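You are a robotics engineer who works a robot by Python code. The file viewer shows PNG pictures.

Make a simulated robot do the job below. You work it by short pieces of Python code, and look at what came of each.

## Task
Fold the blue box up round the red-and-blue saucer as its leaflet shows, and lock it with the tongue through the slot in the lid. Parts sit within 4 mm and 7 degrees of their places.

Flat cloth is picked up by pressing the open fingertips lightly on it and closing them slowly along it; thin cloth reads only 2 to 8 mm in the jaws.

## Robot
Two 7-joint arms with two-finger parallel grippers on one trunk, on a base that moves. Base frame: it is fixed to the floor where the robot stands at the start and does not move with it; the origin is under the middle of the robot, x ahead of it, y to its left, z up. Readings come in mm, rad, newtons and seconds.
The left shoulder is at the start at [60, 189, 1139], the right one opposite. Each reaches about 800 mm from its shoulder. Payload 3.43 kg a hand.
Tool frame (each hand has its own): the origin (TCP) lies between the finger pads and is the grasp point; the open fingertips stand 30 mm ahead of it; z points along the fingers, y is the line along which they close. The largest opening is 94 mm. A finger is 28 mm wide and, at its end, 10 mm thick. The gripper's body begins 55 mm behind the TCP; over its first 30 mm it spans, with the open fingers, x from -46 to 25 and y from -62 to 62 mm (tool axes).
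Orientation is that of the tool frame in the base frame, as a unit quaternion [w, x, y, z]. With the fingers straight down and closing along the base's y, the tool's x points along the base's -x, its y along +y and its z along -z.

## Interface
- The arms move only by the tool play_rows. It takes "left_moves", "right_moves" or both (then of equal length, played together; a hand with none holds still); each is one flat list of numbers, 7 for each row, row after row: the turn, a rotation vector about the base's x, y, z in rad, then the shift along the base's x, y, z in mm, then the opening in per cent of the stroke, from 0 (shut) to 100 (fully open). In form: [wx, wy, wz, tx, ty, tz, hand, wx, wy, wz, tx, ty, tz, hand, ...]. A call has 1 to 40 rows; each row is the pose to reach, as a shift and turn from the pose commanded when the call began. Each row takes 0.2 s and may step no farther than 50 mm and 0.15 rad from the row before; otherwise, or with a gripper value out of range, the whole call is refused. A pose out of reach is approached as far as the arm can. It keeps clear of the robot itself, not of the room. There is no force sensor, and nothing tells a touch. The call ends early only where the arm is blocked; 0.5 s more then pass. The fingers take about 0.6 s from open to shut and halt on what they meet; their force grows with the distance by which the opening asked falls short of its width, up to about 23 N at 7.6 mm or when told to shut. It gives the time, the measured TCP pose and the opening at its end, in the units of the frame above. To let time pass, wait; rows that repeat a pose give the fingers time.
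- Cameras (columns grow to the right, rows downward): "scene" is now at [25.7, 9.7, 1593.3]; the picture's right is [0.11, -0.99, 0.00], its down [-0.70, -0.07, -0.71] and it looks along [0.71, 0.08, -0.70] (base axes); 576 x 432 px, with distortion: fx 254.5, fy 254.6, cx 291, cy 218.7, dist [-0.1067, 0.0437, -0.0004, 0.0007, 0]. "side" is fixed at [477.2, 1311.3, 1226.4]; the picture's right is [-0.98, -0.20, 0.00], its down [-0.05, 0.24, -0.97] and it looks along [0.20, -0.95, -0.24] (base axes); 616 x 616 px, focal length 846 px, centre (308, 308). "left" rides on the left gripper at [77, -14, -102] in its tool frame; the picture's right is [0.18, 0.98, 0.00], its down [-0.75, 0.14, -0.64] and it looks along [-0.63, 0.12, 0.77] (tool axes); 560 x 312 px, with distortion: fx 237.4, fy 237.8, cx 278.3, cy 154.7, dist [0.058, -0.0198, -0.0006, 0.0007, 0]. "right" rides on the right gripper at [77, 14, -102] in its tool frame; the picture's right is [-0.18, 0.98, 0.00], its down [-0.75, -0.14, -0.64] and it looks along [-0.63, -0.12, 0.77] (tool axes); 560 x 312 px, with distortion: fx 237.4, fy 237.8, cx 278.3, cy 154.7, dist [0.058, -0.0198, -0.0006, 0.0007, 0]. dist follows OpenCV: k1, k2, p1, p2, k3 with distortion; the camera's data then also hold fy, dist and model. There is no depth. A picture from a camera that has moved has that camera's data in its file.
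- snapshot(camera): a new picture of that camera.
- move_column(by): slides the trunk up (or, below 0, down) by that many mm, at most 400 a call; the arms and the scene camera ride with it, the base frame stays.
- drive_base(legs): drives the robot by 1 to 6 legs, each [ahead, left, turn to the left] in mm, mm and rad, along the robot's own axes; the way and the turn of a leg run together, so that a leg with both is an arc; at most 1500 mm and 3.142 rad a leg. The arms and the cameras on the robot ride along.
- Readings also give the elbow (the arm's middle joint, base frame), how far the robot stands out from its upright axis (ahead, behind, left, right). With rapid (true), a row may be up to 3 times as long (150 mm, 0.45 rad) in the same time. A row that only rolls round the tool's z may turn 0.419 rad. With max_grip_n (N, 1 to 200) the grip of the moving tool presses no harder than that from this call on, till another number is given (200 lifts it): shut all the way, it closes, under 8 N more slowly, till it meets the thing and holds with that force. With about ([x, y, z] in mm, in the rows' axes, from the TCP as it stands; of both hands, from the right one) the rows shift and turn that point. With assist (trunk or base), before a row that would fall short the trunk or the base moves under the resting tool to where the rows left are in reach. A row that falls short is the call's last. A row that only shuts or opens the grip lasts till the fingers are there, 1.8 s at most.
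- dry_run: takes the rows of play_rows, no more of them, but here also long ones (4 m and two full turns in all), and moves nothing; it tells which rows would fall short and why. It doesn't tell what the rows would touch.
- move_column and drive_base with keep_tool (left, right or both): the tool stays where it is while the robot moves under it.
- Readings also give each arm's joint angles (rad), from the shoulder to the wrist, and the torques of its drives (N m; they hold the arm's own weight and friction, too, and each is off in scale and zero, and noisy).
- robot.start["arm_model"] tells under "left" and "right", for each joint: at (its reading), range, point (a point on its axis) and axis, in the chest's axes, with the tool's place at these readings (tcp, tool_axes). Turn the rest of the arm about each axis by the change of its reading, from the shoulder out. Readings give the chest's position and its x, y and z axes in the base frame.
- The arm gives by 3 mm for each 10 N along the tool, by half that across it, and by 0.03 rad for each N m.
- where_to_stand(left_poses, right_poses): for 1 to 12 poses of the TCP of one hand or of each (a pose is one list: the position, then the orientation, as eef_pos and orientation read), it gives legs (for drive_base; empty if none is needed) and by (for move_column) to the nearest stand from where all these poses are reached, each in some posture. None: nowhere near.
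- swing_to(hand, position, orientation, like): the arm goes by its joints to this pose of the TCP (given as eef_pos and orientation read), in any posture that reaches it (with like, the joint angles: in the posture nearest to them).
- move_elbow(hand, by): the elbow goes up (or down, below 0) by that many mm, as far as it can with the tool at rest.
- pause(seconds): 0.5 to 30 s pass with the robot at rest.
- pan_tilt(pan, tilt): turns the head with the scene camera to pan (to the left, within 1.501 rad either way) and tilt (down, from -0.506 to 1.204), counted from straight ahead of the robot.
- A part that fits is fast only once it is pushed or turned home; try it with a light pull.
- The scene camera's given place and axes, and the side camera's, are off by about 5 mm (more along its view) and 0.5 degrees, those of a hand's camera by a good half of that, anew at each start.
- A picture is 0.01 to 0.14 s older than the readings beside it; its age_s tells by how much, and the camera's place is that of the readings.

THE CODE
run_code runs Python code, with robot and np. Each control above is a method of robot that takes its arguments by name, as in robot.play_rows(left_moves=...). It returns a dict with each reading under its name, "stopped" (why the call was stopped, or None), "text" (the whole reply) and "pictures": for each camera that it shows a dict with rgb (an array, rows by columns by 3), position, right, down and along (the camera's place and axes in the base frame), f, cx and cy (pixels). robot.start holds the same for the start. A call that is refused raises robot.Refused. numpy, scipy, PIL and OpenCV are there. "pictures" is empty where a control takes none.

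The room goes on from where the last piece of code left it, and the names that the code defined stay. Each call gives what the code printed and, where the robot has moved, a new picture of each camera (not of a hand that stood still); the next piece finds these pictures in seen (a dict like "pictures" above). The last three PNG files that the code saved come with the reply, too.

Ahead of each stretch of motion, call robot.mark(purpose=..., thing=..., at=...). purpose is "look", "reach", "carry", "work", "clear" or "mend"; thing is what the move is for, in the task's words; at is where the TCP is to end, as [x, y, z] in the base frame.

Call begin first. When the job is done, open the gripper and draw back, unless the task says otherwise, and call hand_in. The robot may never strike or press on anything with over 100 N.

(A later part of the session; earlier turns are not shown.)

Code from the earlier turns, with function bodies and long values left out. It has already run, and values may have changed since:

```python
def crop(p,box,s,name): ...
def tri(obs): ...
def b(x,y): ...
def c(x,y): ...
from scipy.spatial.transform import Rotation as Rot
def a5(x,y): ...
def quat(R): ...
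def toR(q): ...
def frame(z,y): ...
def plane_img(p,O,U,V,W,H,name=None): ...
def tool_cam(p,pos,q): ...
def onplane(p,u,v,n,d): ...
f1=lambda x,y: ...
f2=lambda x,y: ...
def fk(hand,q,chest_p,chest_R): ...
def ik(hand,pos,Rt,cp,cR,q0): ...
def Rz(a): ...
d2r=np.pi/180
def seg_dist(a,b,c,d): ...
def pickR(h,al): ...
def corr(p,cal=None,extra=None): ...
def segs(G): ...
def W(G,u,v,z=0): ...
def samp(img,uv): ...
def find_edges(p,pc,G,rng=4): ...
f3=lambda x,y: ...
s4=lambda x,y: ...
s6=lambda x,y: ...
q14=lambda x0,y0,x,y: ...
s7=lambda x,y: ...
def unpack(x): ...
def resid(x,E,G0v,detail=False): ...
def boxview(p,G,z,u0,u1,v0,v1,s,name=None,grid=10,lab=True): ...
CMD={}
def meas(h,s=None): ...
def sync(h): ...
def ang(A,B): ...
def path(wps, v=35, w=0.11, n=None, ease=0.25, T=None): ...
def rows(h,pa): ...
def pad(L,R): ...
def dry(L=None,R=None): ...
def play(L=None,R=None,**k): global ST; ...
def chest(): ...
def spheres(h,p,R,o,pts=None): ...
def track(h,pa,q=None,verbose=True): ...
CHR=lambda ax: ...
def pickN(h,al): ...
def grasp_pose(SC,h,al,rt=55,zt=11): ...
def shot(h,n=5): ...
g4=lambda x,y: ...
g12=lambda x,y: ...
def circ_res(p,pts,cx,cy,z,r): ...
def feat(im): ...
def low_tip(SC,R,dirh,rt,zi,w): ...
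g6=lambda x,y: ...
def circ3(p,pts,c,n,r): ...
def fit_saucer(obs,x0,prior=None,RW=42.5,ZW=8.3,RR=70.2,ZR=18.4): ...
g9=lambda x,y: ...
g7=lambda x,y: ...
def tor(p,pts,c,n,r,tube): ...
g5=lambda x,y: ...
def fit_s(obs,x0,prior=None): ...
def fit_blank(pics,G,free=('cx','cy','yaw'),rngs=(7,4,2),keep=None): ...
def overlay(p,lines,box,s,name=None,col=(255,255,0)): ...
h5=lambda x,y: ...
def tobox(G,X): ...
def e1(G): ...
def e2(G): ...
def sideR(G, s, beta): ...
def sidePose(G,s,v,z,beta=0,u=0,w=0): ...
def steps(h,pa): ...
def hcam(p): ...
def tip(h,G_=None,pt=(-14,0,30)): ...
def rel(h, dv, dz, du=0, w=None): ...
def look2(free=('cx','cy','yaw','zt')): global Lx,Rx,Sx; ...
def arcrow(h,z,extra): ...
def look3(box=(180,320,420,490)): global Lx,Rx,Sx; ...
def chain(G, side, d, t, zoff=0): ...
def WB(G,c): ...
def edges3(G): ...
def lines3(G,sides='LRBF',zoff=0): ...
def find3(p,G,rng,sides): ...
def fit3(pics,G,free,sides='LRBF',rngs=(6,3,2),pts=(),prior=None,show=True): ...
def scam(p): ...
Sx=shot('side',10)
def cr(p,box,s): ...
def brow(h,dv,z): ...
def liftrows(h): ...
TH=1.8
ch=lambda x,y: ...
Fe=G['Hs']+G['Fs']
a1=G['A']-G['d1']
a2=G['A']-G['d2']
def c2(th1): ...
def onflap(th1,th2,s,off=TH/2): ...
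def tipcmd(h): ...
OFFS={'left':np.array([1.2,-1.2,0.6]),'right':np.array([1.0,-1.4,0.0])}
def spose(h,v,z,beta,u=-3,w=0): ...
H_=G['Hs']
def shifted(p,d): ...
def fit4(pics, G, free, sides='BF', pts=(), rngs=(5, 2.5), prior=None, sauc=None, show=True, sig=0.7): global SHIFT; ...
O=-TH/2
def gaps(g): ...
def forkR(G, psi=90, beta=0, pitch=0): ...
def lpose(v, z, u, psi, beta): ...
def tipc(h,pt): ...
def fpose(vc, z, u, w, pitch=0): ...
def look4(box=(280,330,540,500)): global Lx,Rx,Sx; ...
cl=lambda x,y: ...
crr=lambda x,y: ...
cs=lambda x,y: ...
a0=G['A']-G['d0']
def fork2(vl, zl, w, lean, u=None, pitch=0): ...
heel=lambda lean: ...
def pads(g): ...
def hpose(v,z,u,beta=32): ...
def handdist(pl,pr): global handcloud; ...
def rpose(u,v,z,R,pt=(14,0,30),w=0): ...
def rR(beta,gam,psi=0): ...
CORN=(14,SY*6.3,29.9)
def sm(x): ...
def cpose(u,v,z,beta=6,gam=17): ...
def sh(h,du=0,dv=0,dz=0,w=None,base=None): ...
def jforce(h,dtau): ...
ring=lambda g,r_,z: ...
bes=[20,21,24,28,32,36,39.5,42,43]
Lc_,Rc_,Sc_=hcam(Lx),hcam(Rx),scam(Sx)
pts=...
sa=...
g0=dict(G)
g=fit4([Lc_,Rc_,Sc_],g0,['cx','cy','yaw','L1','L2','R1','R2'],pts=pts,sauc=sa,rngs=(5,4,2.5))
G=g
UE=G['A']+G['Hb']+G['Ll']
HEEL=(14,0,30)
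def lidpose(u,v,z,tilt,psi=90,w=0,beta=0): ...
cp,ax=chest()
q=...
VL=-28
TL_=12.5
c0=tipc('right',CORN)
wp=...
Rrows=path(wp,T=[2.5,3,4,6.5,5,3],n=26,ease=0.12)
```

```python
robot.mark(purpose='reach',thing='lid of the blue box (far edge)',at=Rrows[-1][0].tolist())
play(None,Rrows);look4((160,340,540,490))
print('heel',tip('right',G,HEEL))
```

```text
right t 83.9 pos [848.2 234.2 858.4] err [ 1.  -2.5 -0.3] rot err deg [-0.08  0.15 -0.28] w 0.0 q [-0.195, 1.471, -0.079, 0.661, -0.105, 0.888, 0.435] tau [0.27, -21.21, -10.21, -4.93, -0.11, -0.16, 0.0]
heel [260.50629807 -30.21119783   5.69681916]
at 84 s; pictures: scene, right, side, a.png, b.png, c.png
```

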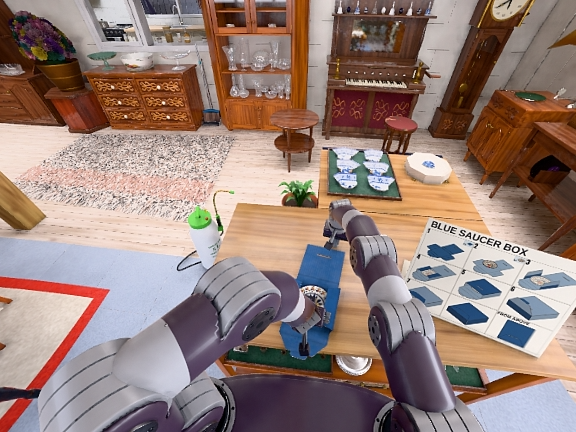

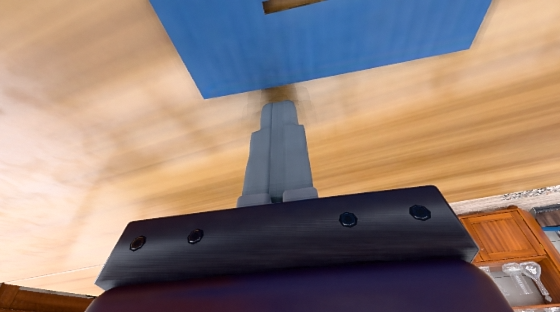

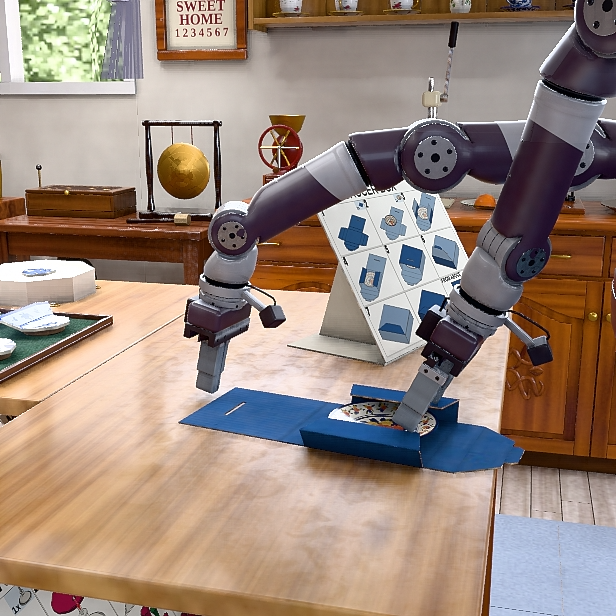

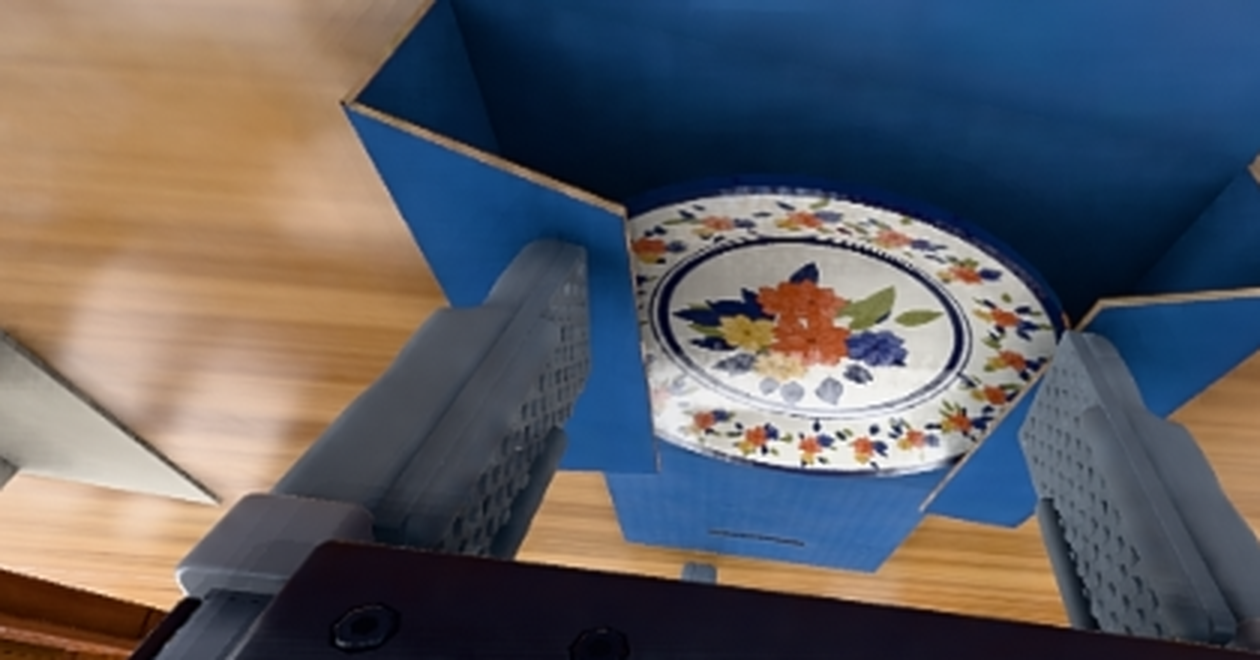

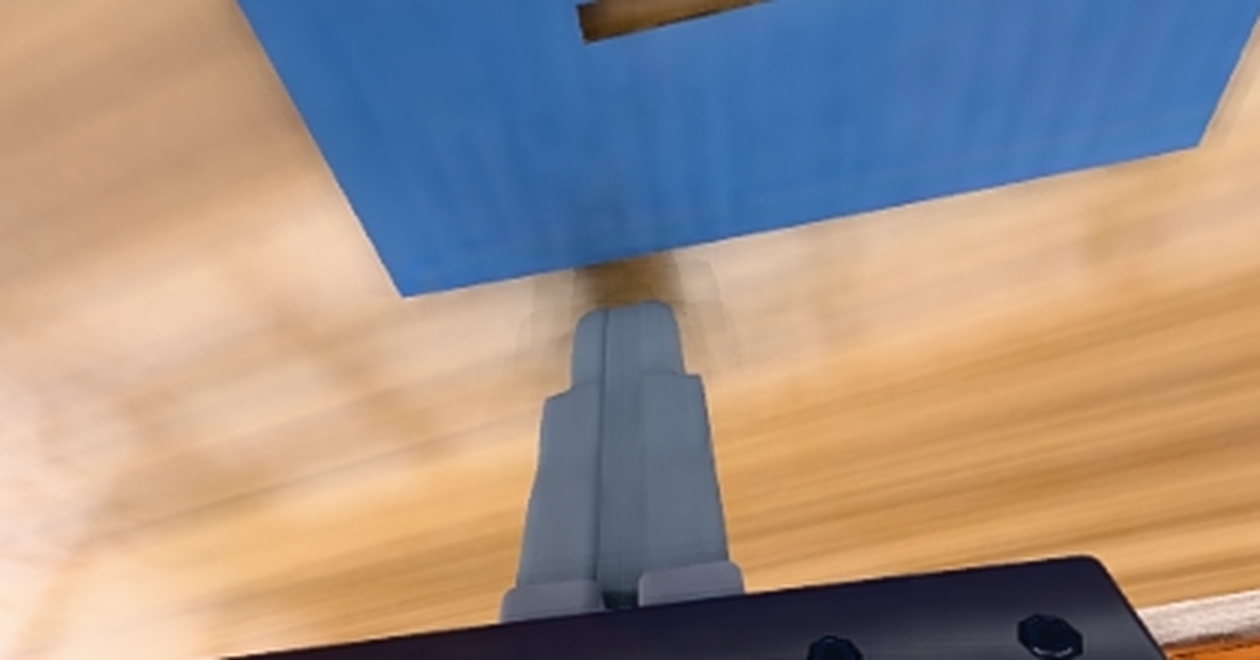

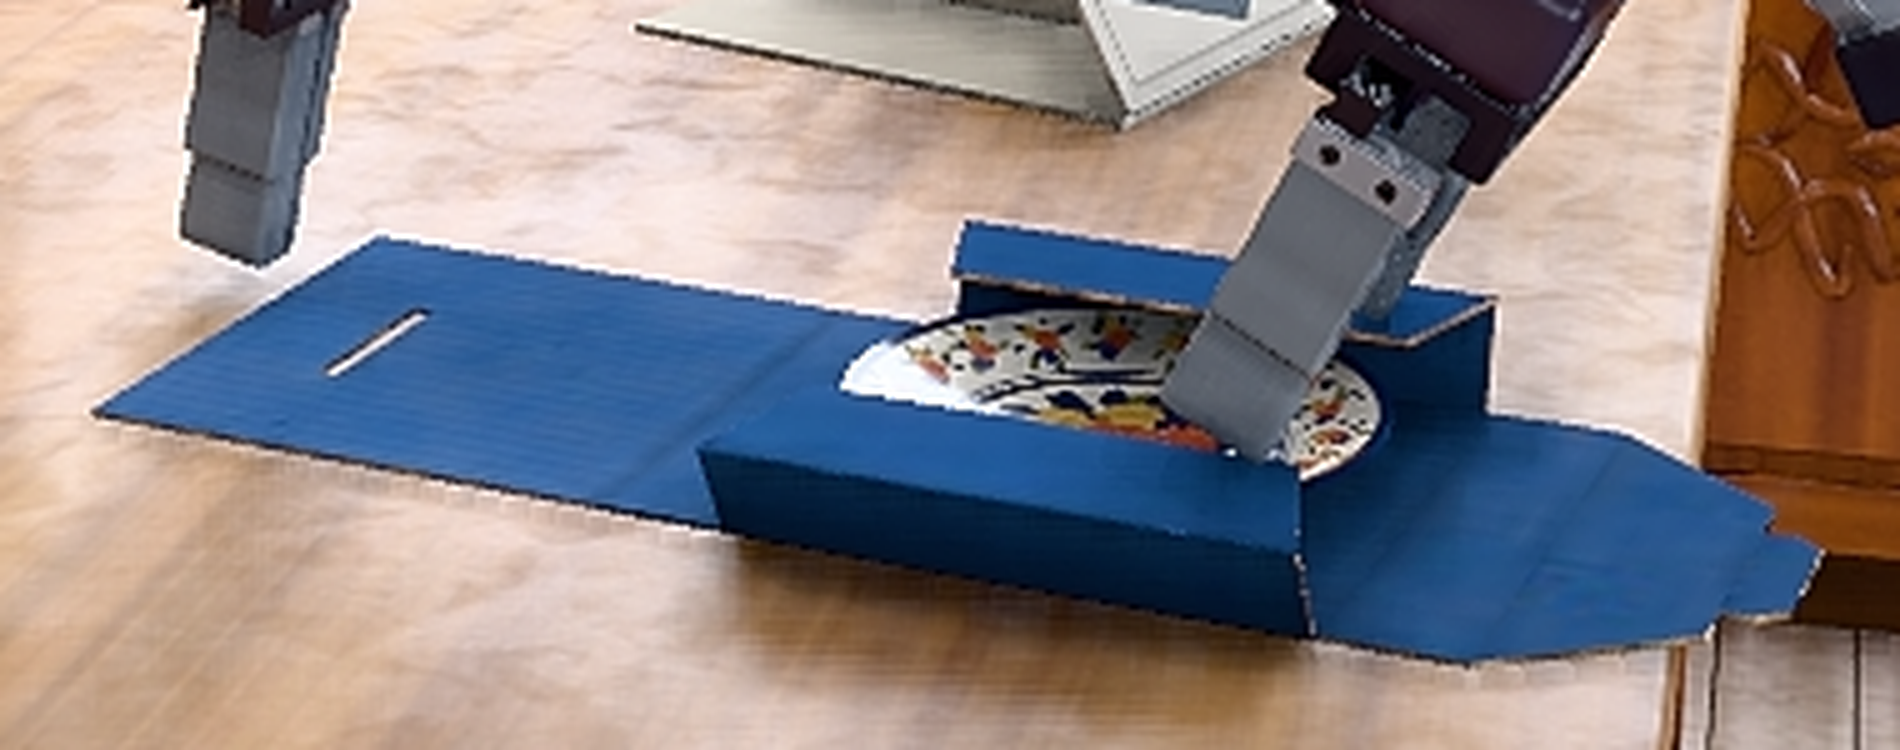

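```python
Lc_,Rc_,Sc_=hcam(Lx),hcam(Rx),scam(Sx)
cs2=lambda x,y:(160+x/5-.5,340+y/5-.5)
pts=[(Lc_,'R',(Fe,-a2),cl(626,212)),(Lc_,'R',(H_,-a1),cl(345,102)),(Lc_,'L',(Fe,-a2),cl(1101,302)),(Lc_,'L',(0,-a0),cl(1250,167)),(Lc_,'L',(H_,a1,O),cl(1019,526)),(Lc_,'R',(Fe,a2,O),cl(657,472)),
(Sc_,'L',(H_,a1,O),cs2(699,451)),(Sc_,'L',(H_,-a1),cs2(1299,553)),(Sc_,'R',(Fe,a2),cs2(953,273)),(Sc_,'R',(H_,a1,O),cs2(966,222)),(Sc_,'R',(H_,-a1),cs2(1496,301))]
sa=[(Lc_,np.array([cl(*a) for a in[(635,193),(700,178),(800,175),(900,194),(980,229),(1040,279),(1065,325),(670,443),(770,470),(850,477),(920,475)]]))]
g0=dict(G);g0.update(R1=78,R2=102)
g=fit4([Lc_,Rc_,Sc_],g0,['cx','cy','yaw','L1','L2','R1','R2'],pts=pts,sauc=sa,rngs=(5,4,2.5),sig=1.2)
pads(g)
print('heel by the right camera',tip('right',g,HEEL)+tobox(g,W(g,0,0)+SHIFT['right']),'cmd',tobox(g,CMD['right'][0]+CMD['right'][1]@np.array(HEEL)))
Rs_=shifted(Rc_,SHIFT['right'])
p_,R_,_=meas('right');hl=[p_+SHIFT['right']+R_@np.array([14,y_,30.]) for y_ in(-8.5,8.5)]
overlay(Rs_,lines3(g)+[hl],(180,0,500,140),4,'a.png')
hl2=[p_+SHIFT['right']+R_@np.array(a) for a in[(14,8.5,0),(14,8.5,30),(-14,8.5,30),(-14,8.5,0)]]
overlay(Sc_,lines3(g)+[hl2],(170,350,270,440),10,'b.png')
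```

```text
cx=593.2±0.4 cy=322.0±0.6 yaw=-0.2216±0.001 L1=60.2±0.7 L2=116.6±1.0 R1=79.6±0.8 R2=101.8±1.0 su=-0.5±0.4 sv=-1.2±0.5 [79, 43, 132] rms 0.27 shifts [ 0.2  0.3 -0.5 -0.8 -0.2  1.5  0.  -0.   0. ]
point residuals [(-0.2, 0.2), (-0.6, 1.4), (0.2, -0.0), (-0.2, -0.9), (-0.4, 0.1), (1.0, 0.2), (-0.2, 0.1), (-0.8, -0.4), (-0.2, 0.6), (0.2, -0.2), (-0.3, -0.7)]
pads [-52.1  46.1  30.1] [-50.8 -47.4  30.2]
heel by the right camera [260.11693781 -30.01933825   7.16513118] cmd [259.36713853 -27.40827823   6.        ]
at 84 s; pictures: a.png, b.png
```

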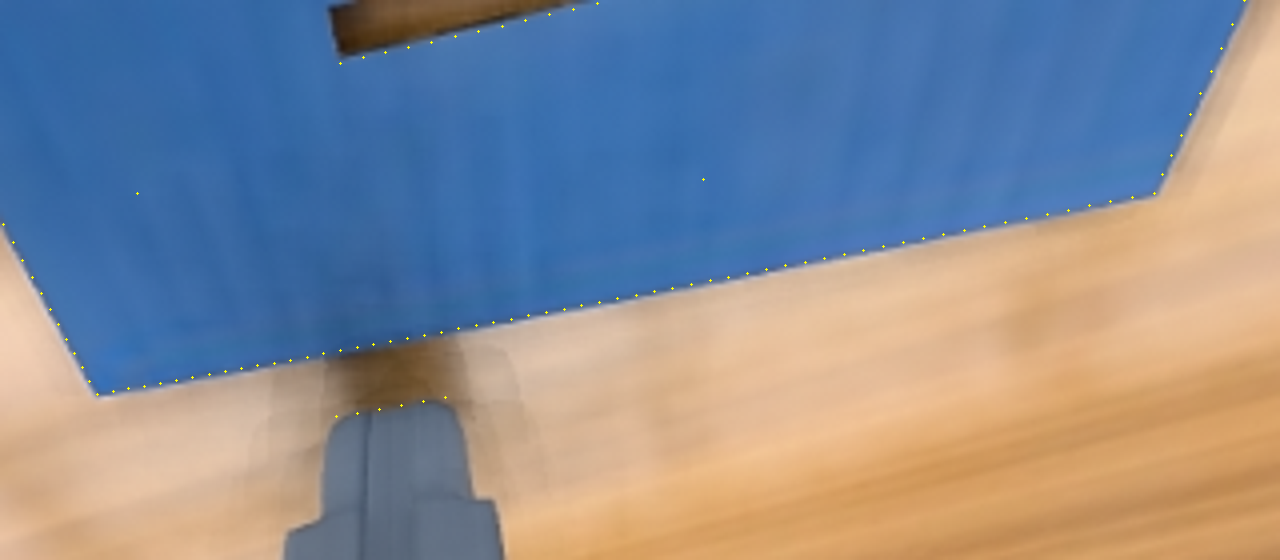

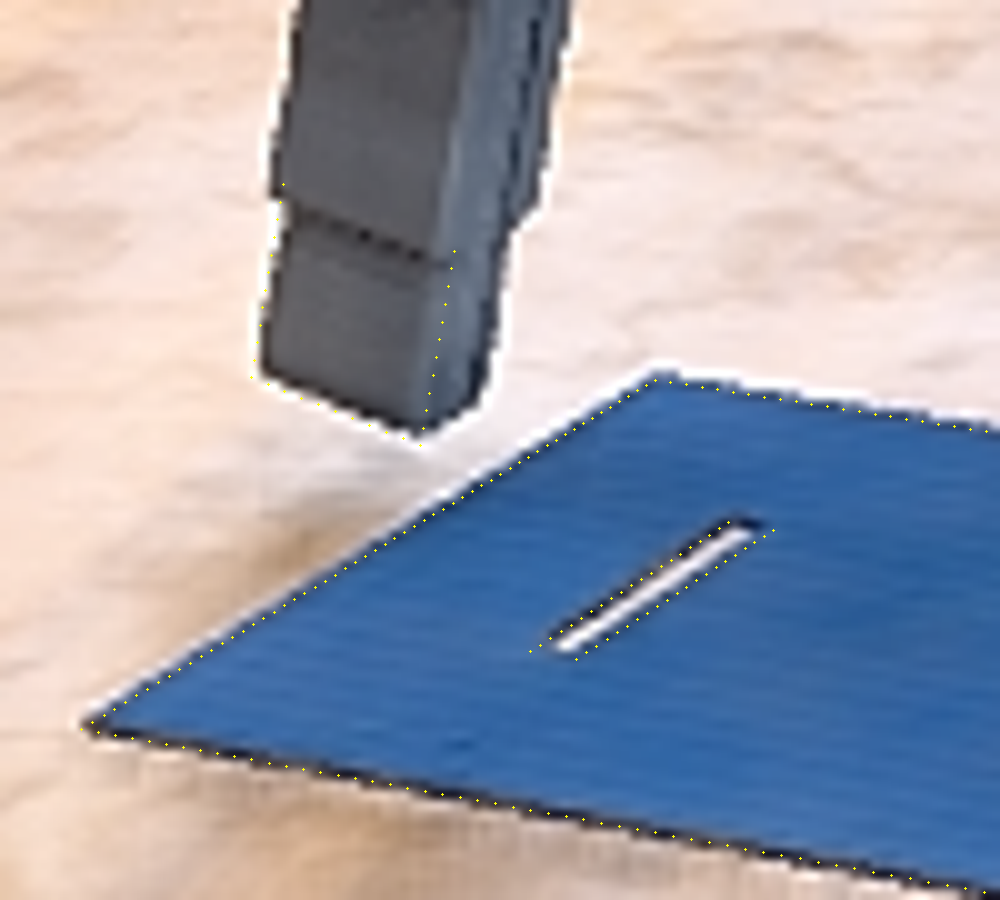

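```python
G=g;OFFS['right']=np.array([0.7,-2.0,0.8])
def lidE(t1,t2,s=None,off=0):
    s=G['Ll'] if s is None else s;a,b_=t1*d2r,(t1+t2)*d2r
    return np.array([G['A']+G['Hb']*np.cos(a)+s*np.cos(b_)+off*np.sin(b_),TH/2+G['Hb']*np.sin(a)+s*np.sin(b_)-off*np.cos(b_)])
VL=-30
pp=[(256.5,2.0,12.5),(254.3,-1.0,12.5),(252.4,-1.2,12.5),(251.2,-0.7,12.5),(250.2,2.6,12.5),(249.3,8,12.5)]
ths=[3,5,7.5,10.5,14,17.5,21,24.5,28,31.5,35,38.5,42,45,47.5,49.3,50]
for th_ in ths:
    t_=np.interp(th_,[0,5,20,35,45,50],[12.5,12.5,7,1,0,0]);d_=np.interp(th_,[0,10,20,25,30,35,40,45,50],[1,2,6,12,20,32,45,54,54]);ex=np.interp(th_,[0,3,7],[3,4,4.5])
    if th_<=45: E_=lidE(th_,th_,off=TH/2)-d_*np.array([-np.sin(t_*d2r),np.cos(t_*d2r)])
    else: E_=lidE(th_,th_,G['Ll']-d_,TH/2)
    pp.append((E_[0]-ex,E_[1],t_))
print(np.round(pp,1).tolist())
Rrows=[lidpose(u,VL,z,t_) for u,z,t_ in pp]
print(steps('right',Rrows),handdist([CMD['left']],Rrows));print(dry(None,Rrows));r=track('right',Rrows)
```

```text
[[256.5, 2.0, 12.5], [254.3, -1.0, 12.5], [252.4, -1.2, 12.5], [251.2, -0.7, 12.5], [250.2, 2.6, 12.5], [249.3, 8.0, 12.5], [248.6, 15.7, 12.5], [247.0, 26.7, 12.5], [243.9, 40.3, 11.6], [239.1, 56.1, 10.5], [231.5, 72.9, 9.2], [221.9, 88.6, 7.9], [210.4, 102.3, 6.6], [197.2, 112.5, 5.2], [182.4, 119.7, 3.8], [166.0, 123.8, 2.4], [148.2, 124.2, 1.0], [129.8, 121.8, 0.6], [110.8, 118.9, 0.3], [94.1, 115.6, 0.0], [85.1, 116.3, 0.0], [78.6, 116.4, 0.0], [76.1, 116.3, 0.0]]
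(np.float64(19.095283693410607), np.float64(0.02443460952792063)) [171. 169. 167. 166. 165. 164. 164. 164. 166. 167. 167. 166. 164. 161.
 155. 146. 135. 120. 104.  89.  80.  73.  71.]
every row is in reach
0 [-0.2   1.46 -0.06  0.69 -0.11  0.86  0.44] err 0.0 leaf 208 (21)
2 [-0.2   1.43 -0.04  0.72 -0.11  0.83  0.45] err 0.0 leaf 207 (8)
4 [-0.2   1.41 -0.03  0.75 -0.11  0.82  0.45] err 0.0 leaf 206 (8)
6 [-0.21  1.36 -0.03  0.79 -0.11  0.82  0.46] err 0.0 leaf 205 (8)
8 [-0.21  1.3  -0.03  0.84 -0.1   0.85  0.45] err 0.0 leaf 204 (8)
10 [-0.21  1.22 -0.03  0.89 -0.08  0.92  0.43] err 0.0 leaf 203 (7)
12 [-0.22  1.11 -0.03  0.99 -0.06  0.96  0.43] err 0.0 leaf 203 (7)
14 [-0.23  1.11 -0.22  1.22 -0.03  0.96  0.43] err 0.3 leaf 205 (7)
16 [-0.24  1.02 -0.19  1.36 -0.01  0.93  0.43] err 0.0 leaf 208 (7)
18 [-0.27  0.92 -0.15  1.54 -0.    0.83  0.46] err 0.0 leaf 214 (7)
20 [-0.3   0.86 -0.12  1.65 -0.    0.76  0.48] err 0.0 leaf 221 (7)
22 [-0.31  0.83 -0.11  1.68 -0.    0.74  0.49] err 0.0 leaf 224 (7)
22 [-0.31  0.83 -0.11  1.68 -0.    0.74  0.49] err 0.0 leaf 224 (7)
min leaf 203 max err 0.3
at 84 s; pictures: scene, side
```

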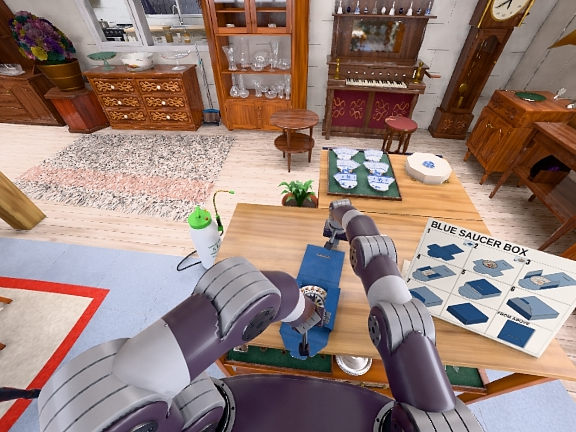

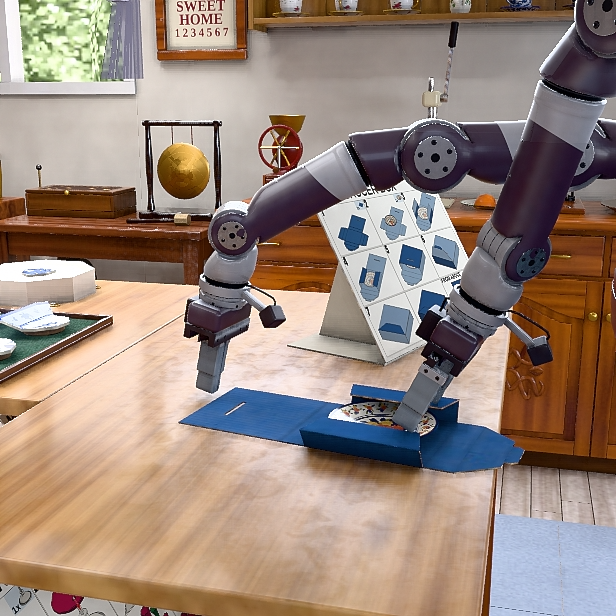

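```python
pp=pp[:6]
for th_ in ths:
    t_=np.interp(th_,[0,5,20,35,45,50],[12.5,12.5,8,2,0,0]);d_=np.interp(th_,[0,10,20,25,30,35,40,45,50],[1,2,3.5,7,14,27,43,54,54]);ex=np.interp(th_,[0,3,7],[3,4,4.5])
    if th_<=45: E_=lidE(th_,th_,off=TH/2)-d_*np.array([-np.sin(t_*d2r),np.cos(t_*d2r)])
    else: E_=lidE(th_,th_,G['Ll']-d_,TH/2)
    pp.append((E_[0]-ex,E_[1],t_))
Rrows=[lidpose(u,VL,z,t_) for u,z,t_ in pp]
t_=dry(None,Rrows);print(t_,steps('right',Rrows))
if 'every row is in reach' in t_:
    robot.mark(purpose='work',thing='back wall and lid of the blue box',at=Rrows[-1][0].tolist())
    play(None,Rrows);look4((220,270,540,490))
    print('heel',tip('right',G,HEEL))
```

```text
every row is in reach (np.float64(19.433101966679097), np.float64(0.024434609527920637))
right t 89.0 pos [673.7 272.3 965.2] err [-0.6 -2.7 -0.7] rot err deg [-0.34  0.04 -0.05] w 0.0 q [-0.304, 0.684, 0.18, 1.522, -0.007, 0.757, 0.489] tau [0.27, -15.35, -8.81, -4.22, -0.02, 0.21, -0.03]
heel [ 75.45383801 -30.92463243 114.79121921]
at 89 s; pictures: scene, right, side, a.png, b.png, c.png
```

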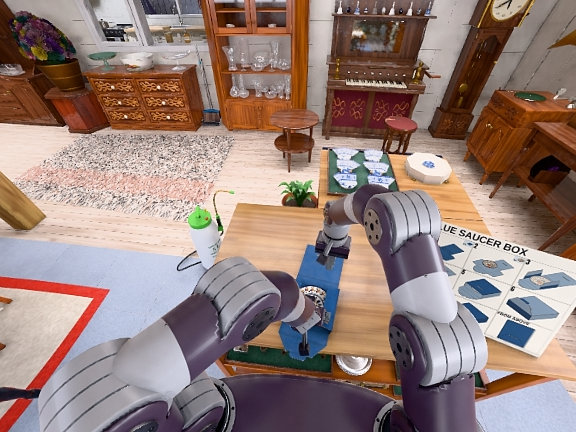

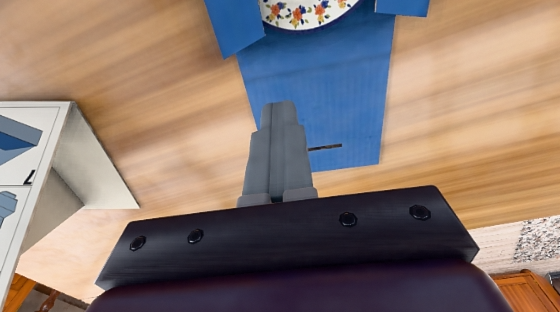

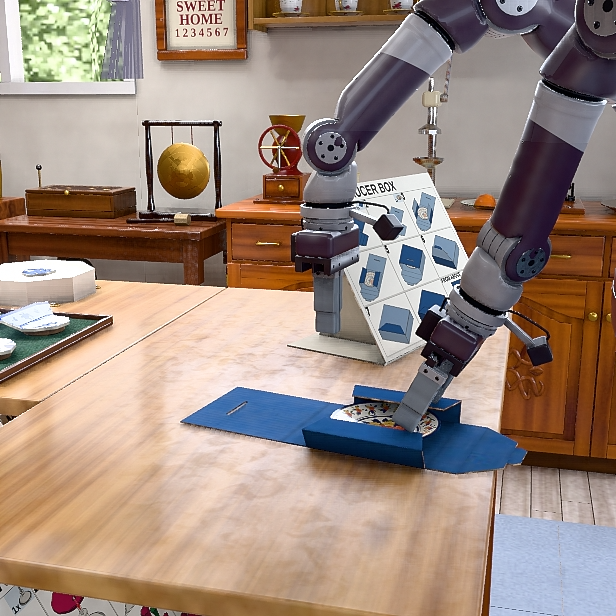

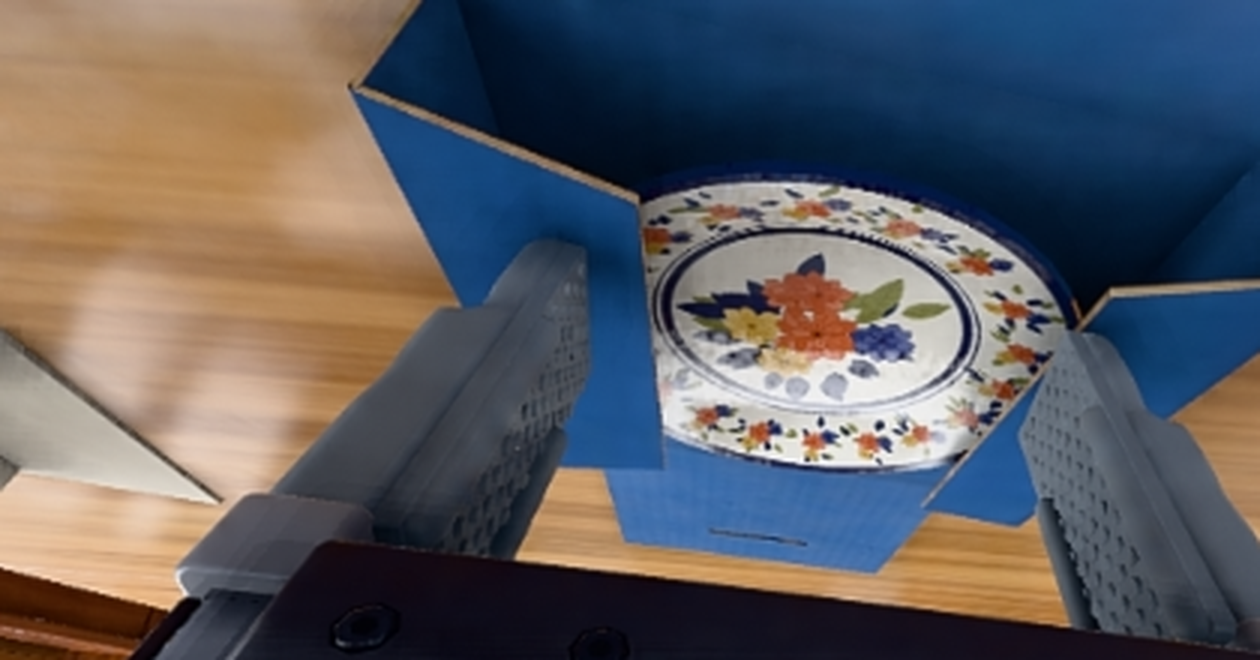

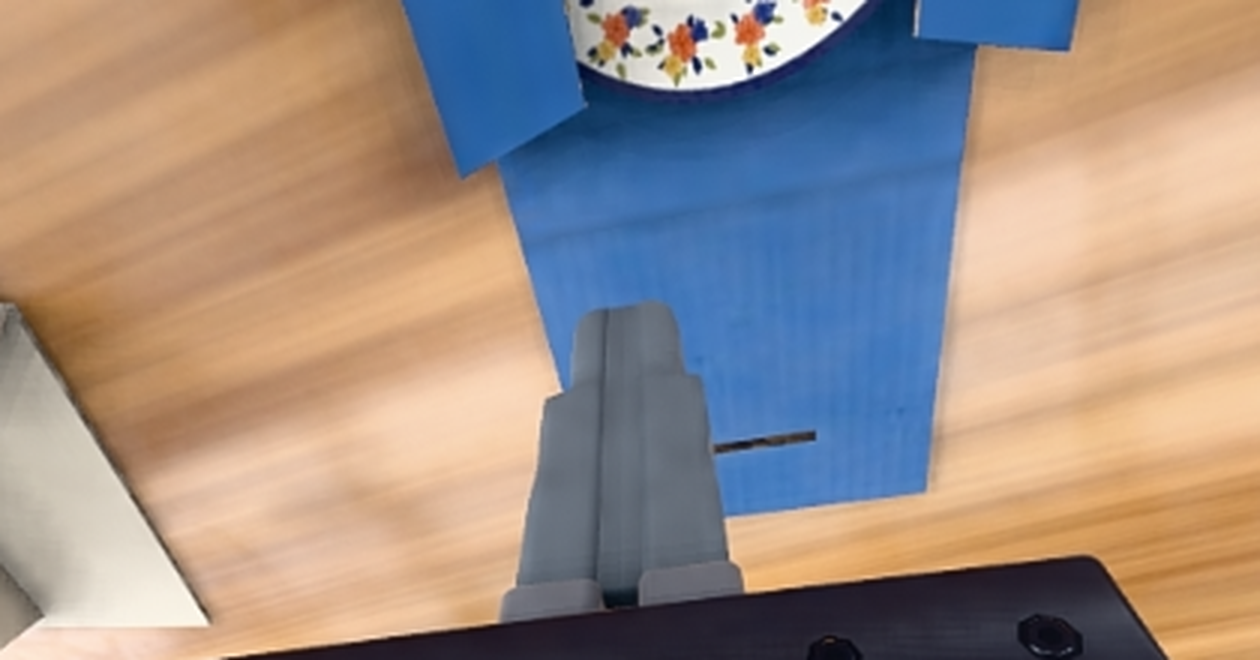

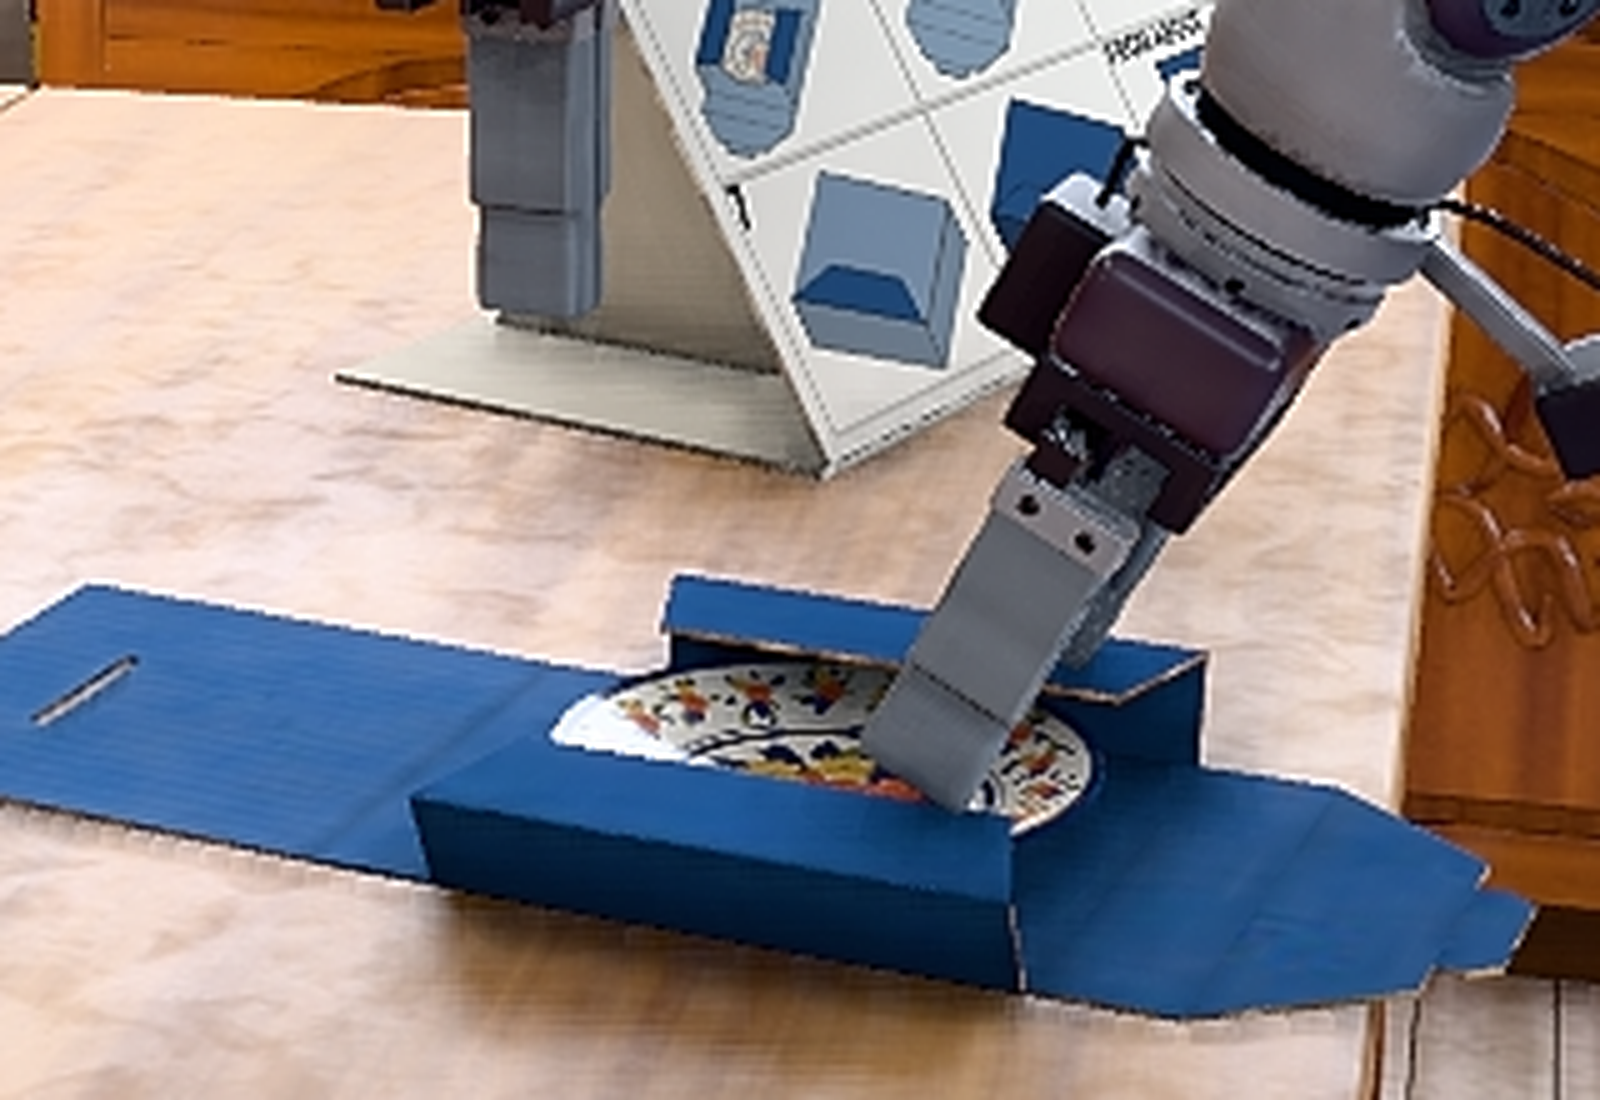

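```python
Lc_,Rc_,Sc_=hcam(Lx),hcam(Rx),scam(Sx)
cs3=lambda x,y:(220+x/5-.5,270+y/5-.5)
pts=[(Lc_,'R',(Fe,-a2),cl(639,200)),(Lc_,'R',(H_,-a1),cl(353,87)),(Lc_,'L',(Fe,-a2),cl(1111,292)),(Lc_,'L',(H_,a1,O),cl(1020,526)),(Lc_,'R',(Fe,a2,O),cl(664,470)),
(Rc_,'R',(Fe,a2,O),crr(587,105)),(Rc_,'R',(H_,a1,O),crr(463,179)),(Rc_,'L',(Fe,a2,O),crr(920,37)),(Rc_,'L',(H_,a1,O),crr(1069,51)),
(Sc_,'L',(H_,a1,O),cs3(411,801)),(Sc_,'L',(H_,-a1),cs3(1011,904)),(Sc_,'R',(Fe,a2),cs3(664,625)),(Sc_,'R',(H_,a1,O),cs3(676,575)),(Sc_,'R',(H_,-a1),cs3(1205,654))]
sa=[(Rc_,np.array([crr(*a) for a in[(590,80),(640,99),(700,104),(760,92),(820,58),(865,18)]])),(Lc_,np.array([cl(*a) for a in[(645,183),(710,166),(810,162),(900,179),(990,216),(1050,268),(1075,310)]]))]
g=fit4([Lc_,Rc_,Sc_],G,['cx','cy','yaw','L1','L2','R1','R2','B1','B2'],pts=pts,sauc=sa,rngs=(6,4,2.5),sig=1.0,prior={'B1':3,'B2':3})
print('moved',tobox(G,W(g,0,0,0)).round(1),(g['yaw']-G['yaw'])/d2r,'edge',np.round(chain(g,'B',178.2,0),1));pads(g)
print('flap edges',np.round(chain(g,'L',Fe,0,O),1),np.round(chain(g,'R',Fe,0,O),1))
overlay(Sc_,lines3(g),(170,370,350,470),8,'b.png');crop(Sx,(170,370,350,470),8,'c.png')
```

```text
cx=590.2±0.4 cy=323.8±0.6 yaw=-0.2256±0.001 L1=63.1±0.6 L2=113.2±0.9 R1=82.6±0.7 R2=98.2±0.8 B1=-0.1±0.7 B2=1.0±0.8 su=0.7±0.3 sv=-0.6±0.4 [78, 68, 131] rms 0.24 shifts [ 0.5  0.5 -0.1 -0.6  0.3  0.4  0.  -0.   0.2]
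point residuals [(0.0, 0.3), (-0.7, -0.1), (0.1, 0.2), (0.2, -0.6), (1.0, 0.0), (0.7, 0.9), (-0.2, -0.1), (-0.9, -0.0), (0.4, -0.4), (-0.1, -0.1), (-0.6, -0.5), (-0.6, 0.9), (0.1, -0.0), (0.1, -0.2)]
moved [-3.4  1.1  0. ] -0.22673426969444013 edge [253.1   0.    3. ]
pads [-48.3  45.1  30.5] [-46.9 -48.5  30.6]
flap edges [ 0.  48.4 31.2] [  0.  -38.5  31.1]
at 89 s; pictures: b.png, c.png
```

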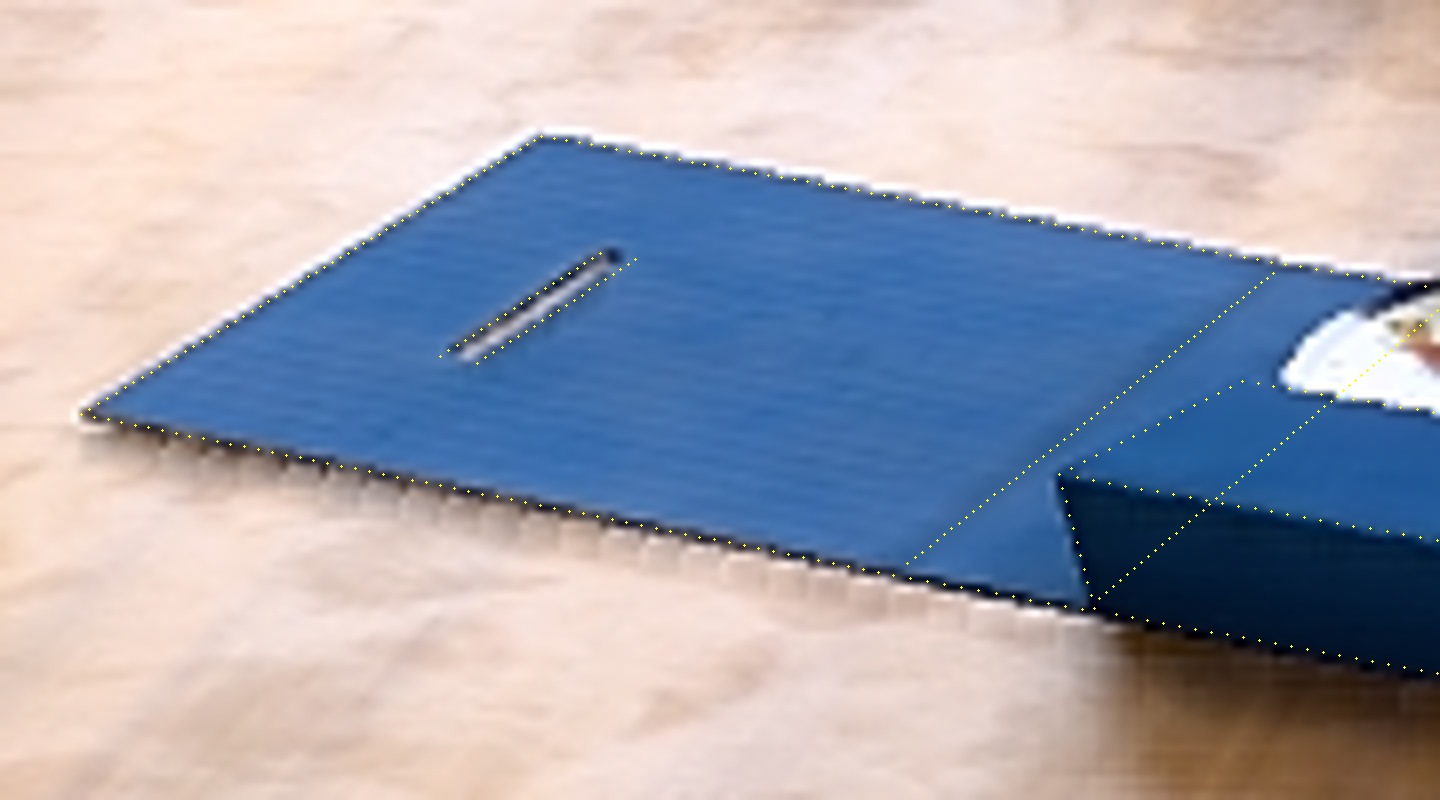

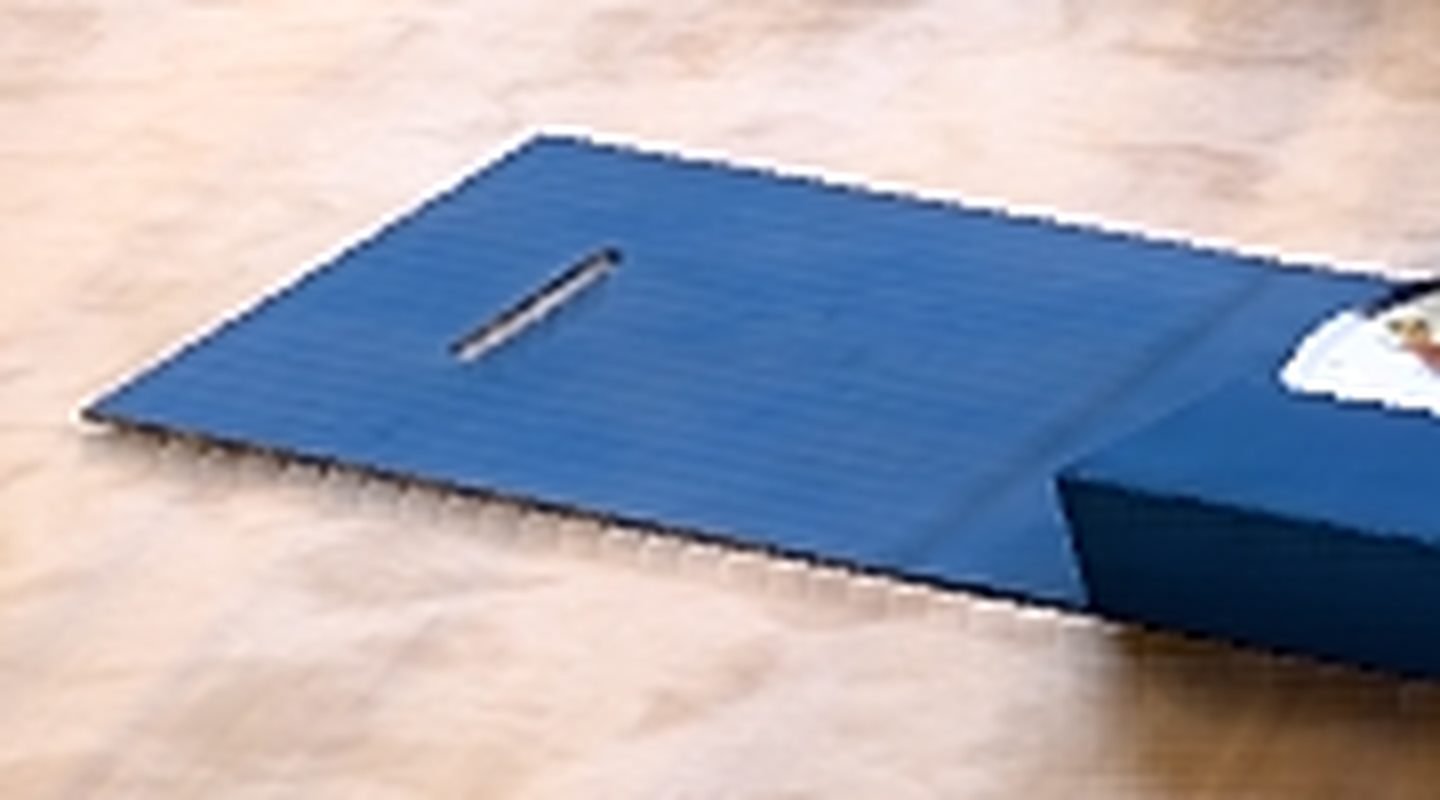

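```python
G=g
def padR(psi,gam=0,beta=0):
    # camera to the right, turned by psi toward the far side; gam leans the body toward the far finger; beta toward the camera
    R=Rz(psi*d2r)@sideR(G,-1,0)
    R=Rot.from_rotvec(R[:,0]*-gam*d2r).as_matrix()@R
    return Rot.from_rotvec(-R[:,1]*beta*d2r).as_matrix()@R
def padpose(u,v,z,w,psi,gam=0,beta=0,wc=None): return rpose(u,v,z,padR(psi,gam,beta),(-14,-w/2,30),w if wc is None else wc)
OFFS['right']=np.array([0.5,-1.8,0.6])
a=padpose(258,-63,3,90,13,1)
for pt in[(-14,-45,30),(14,-45,30),(-14,45,30),(-14,53.5,30),(88,16,-118)]: print(pt,(tobox(G,a[0]+a[1]@np.array(pt))+OFFS['right']).round(1))
cp,ax=chest()
for ps_,gm,w_ in((13,1,90),(13,0.5,93),(10,0.5,93)):
    a=padpose(257,-63,1,w_,ps_,gm);q,e=ik('right',a[0],a[1],cp,CHR(ax),[-0.1,1.2,0.3,1.0,0,0.9,-1.4]);print(ps_,gm,w_,q.round(2),round(e,1))
mid=rpose(175,-60,75,rR(0,-1,30),(0,0,30),50)
Rrows=path([CMD['right'],mid,padpose(256,-63,22,92,12,0),padpose(257,-63,3.5,92,12,0.8)],T=[7,5.5,2.5],n=17,ease=0.12)
print(steps('right',Rrows),handdist([CMD['left']],Rrows));print(dry(None,Rrows));r=track('right',Rrows)
```

```text
(-14, -45, 30) [258. -63.   3.]
(14, -45, 30) [264.3 -90.3   3. ]
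(-14, 45, 30) [170.3 -83.2   4.6]
(-14, 53.5, 30) [162.  -85.2   4.7]
(88, 16, -118) [ 224.  -175.5  152. ]
13 1 90 [-0.11  1.26  0.12  0.81  0.    0.96 -1.51] 0.0
13 0.5 93 [-0.11  1.23  0.16  0.82 -0.    0.94 -1.5 ] 0.0
10 0.5 93 [-0.11  1.23  0.16  0.82  0.    0.93 -1.45] 0.0
(np.float64(14.430987755815298), np.float64(0.1695340766567407)) [ 75.  83.  90. 104. 122. 142. 150. 158. 168. 173. 177. 177. 178. 177.
 177. 178. 178.]
every row is in reach
0 [-0.3   0.71  0.17  1.49 -0.    0.77  0.41] err 0.0 leaf 219 (7)
2 [-0.26  0.78  0.15  1.41 -0.01  0.79  0.11] err 0.0 leaf 204 (7)
4 [-0.23  0.85  0.13  1.33 -0.01  0.81 -0.21] err 0.0 leaf 192 (7)
6 [-0.2   0.93  0.11  1.25 -0.01  0.83 -0.52] err 0.0 leaf 181 (0)
8 [-0.17  1.01  0.09  1.17 -0.01  0.86 -0.85] err 0.0 leaf 140 (0)
10 [-0.13  1.11  0.07  1.07 -0.    0.88 -1.22] err 0.0 leaf 103 (0)
12 [-0.11  1.2   0.05  0.98 -0.    0.91 -1.46] err 0.0 leaf 92 (0)
14 [-0.11  1.26  0.04  0.93 -0.    0.92 -1.49] err 0.0 leaf 94 (0)
16 [-0.11  1.29  0.03  0.91  0.    0.93 -1.49] err 0.0 leaf 95 (0)
16 [-0.11  1.29  0.03  0.91  0.    0.93 -1.49] err 0.0 leaf 95 (0)
min leaf 92 max err 0.0
at 89 s; pictures: scene, side
```

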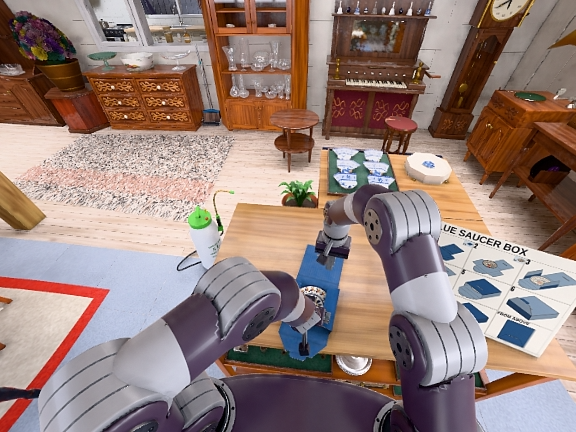

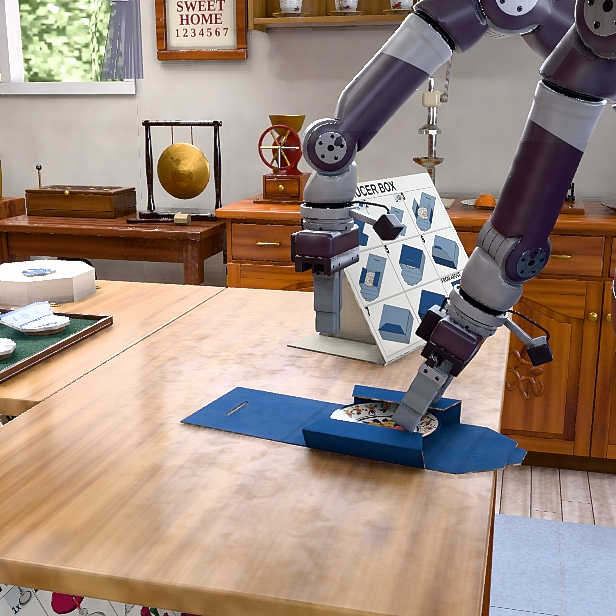

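```python
q=[-0.11,1.29,0.03,0.91,0,0.93,-1.49]
for th_ in(3,6,10,15,20,25,30):
    E_=lidE(th_,th_);a=padpose(E_[0],-63,E_[1]-2,86,12,0.5);q,e=ik('right',a[0],a[1],cp,CHR(ax),q);print(th_,q.round(2),round(e,1))
Rrows=path([CMD['right'],mid,padpose(256,-63,22,92,12,0),padpose(257,-63,2.5,92,12,0.8)],T=[8,6.3,2.5],n=19,ease=0.1)
print(steps('right',Rrows))
if steps('right',Rrows)[1]<0.15:
    robot.mark(purpose='mend',thing='lid of the blue box (far edge)',at=Rrows[-1][0].tolist())
    play(None,Rrows);look4((160,340,400,490))
    print('pad corner',tip('right',G,(-14,-46,30)))
```

```text
3 [-0.11  1.24  0.03  0.95  0.    0.93 -1.48] 0.0
6 [-0.11  1.19  0.04  0.98  0.    0.93 -1.48] 0.0
10 [-0.12  1.12  0.05  1.05  0.    0.94 -1.48] 0.0
15 [-0.12  1.03  0.06  1.13  0.    0.93 -1.47] 0.0
20 [-0.13  0.93  0.07  1.23  0.    0.92 -1.46] 0.0
25 [-0.14  0.82  0.09  1.33  0.    0.9  -1.45] 0.0
30 [-0.16  0.72  0.11  1.43  0.    0.88 -1.44] 0.0
(np.float64(12.358271596001668), np.float64(0.14621797693064054))
right t 93.1 pos [780.4 191.8 852.5] err [-0.3 -1.7 -0.4] rot err deg [ 0.07 -0.23 -0.05] w 92.1 q [-0.105, 1.26, 0.063, 0.916, 0.002, 0.911, -1.492] tau [0.07, -20.22, -9.48, -4.17, -0.04, 0.06, 0.01]
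pad corner [256.74167714 -62.89094924   1.66417065]
at 93 s; pictures: scene, right, side, a.png, b.png, c.png
```

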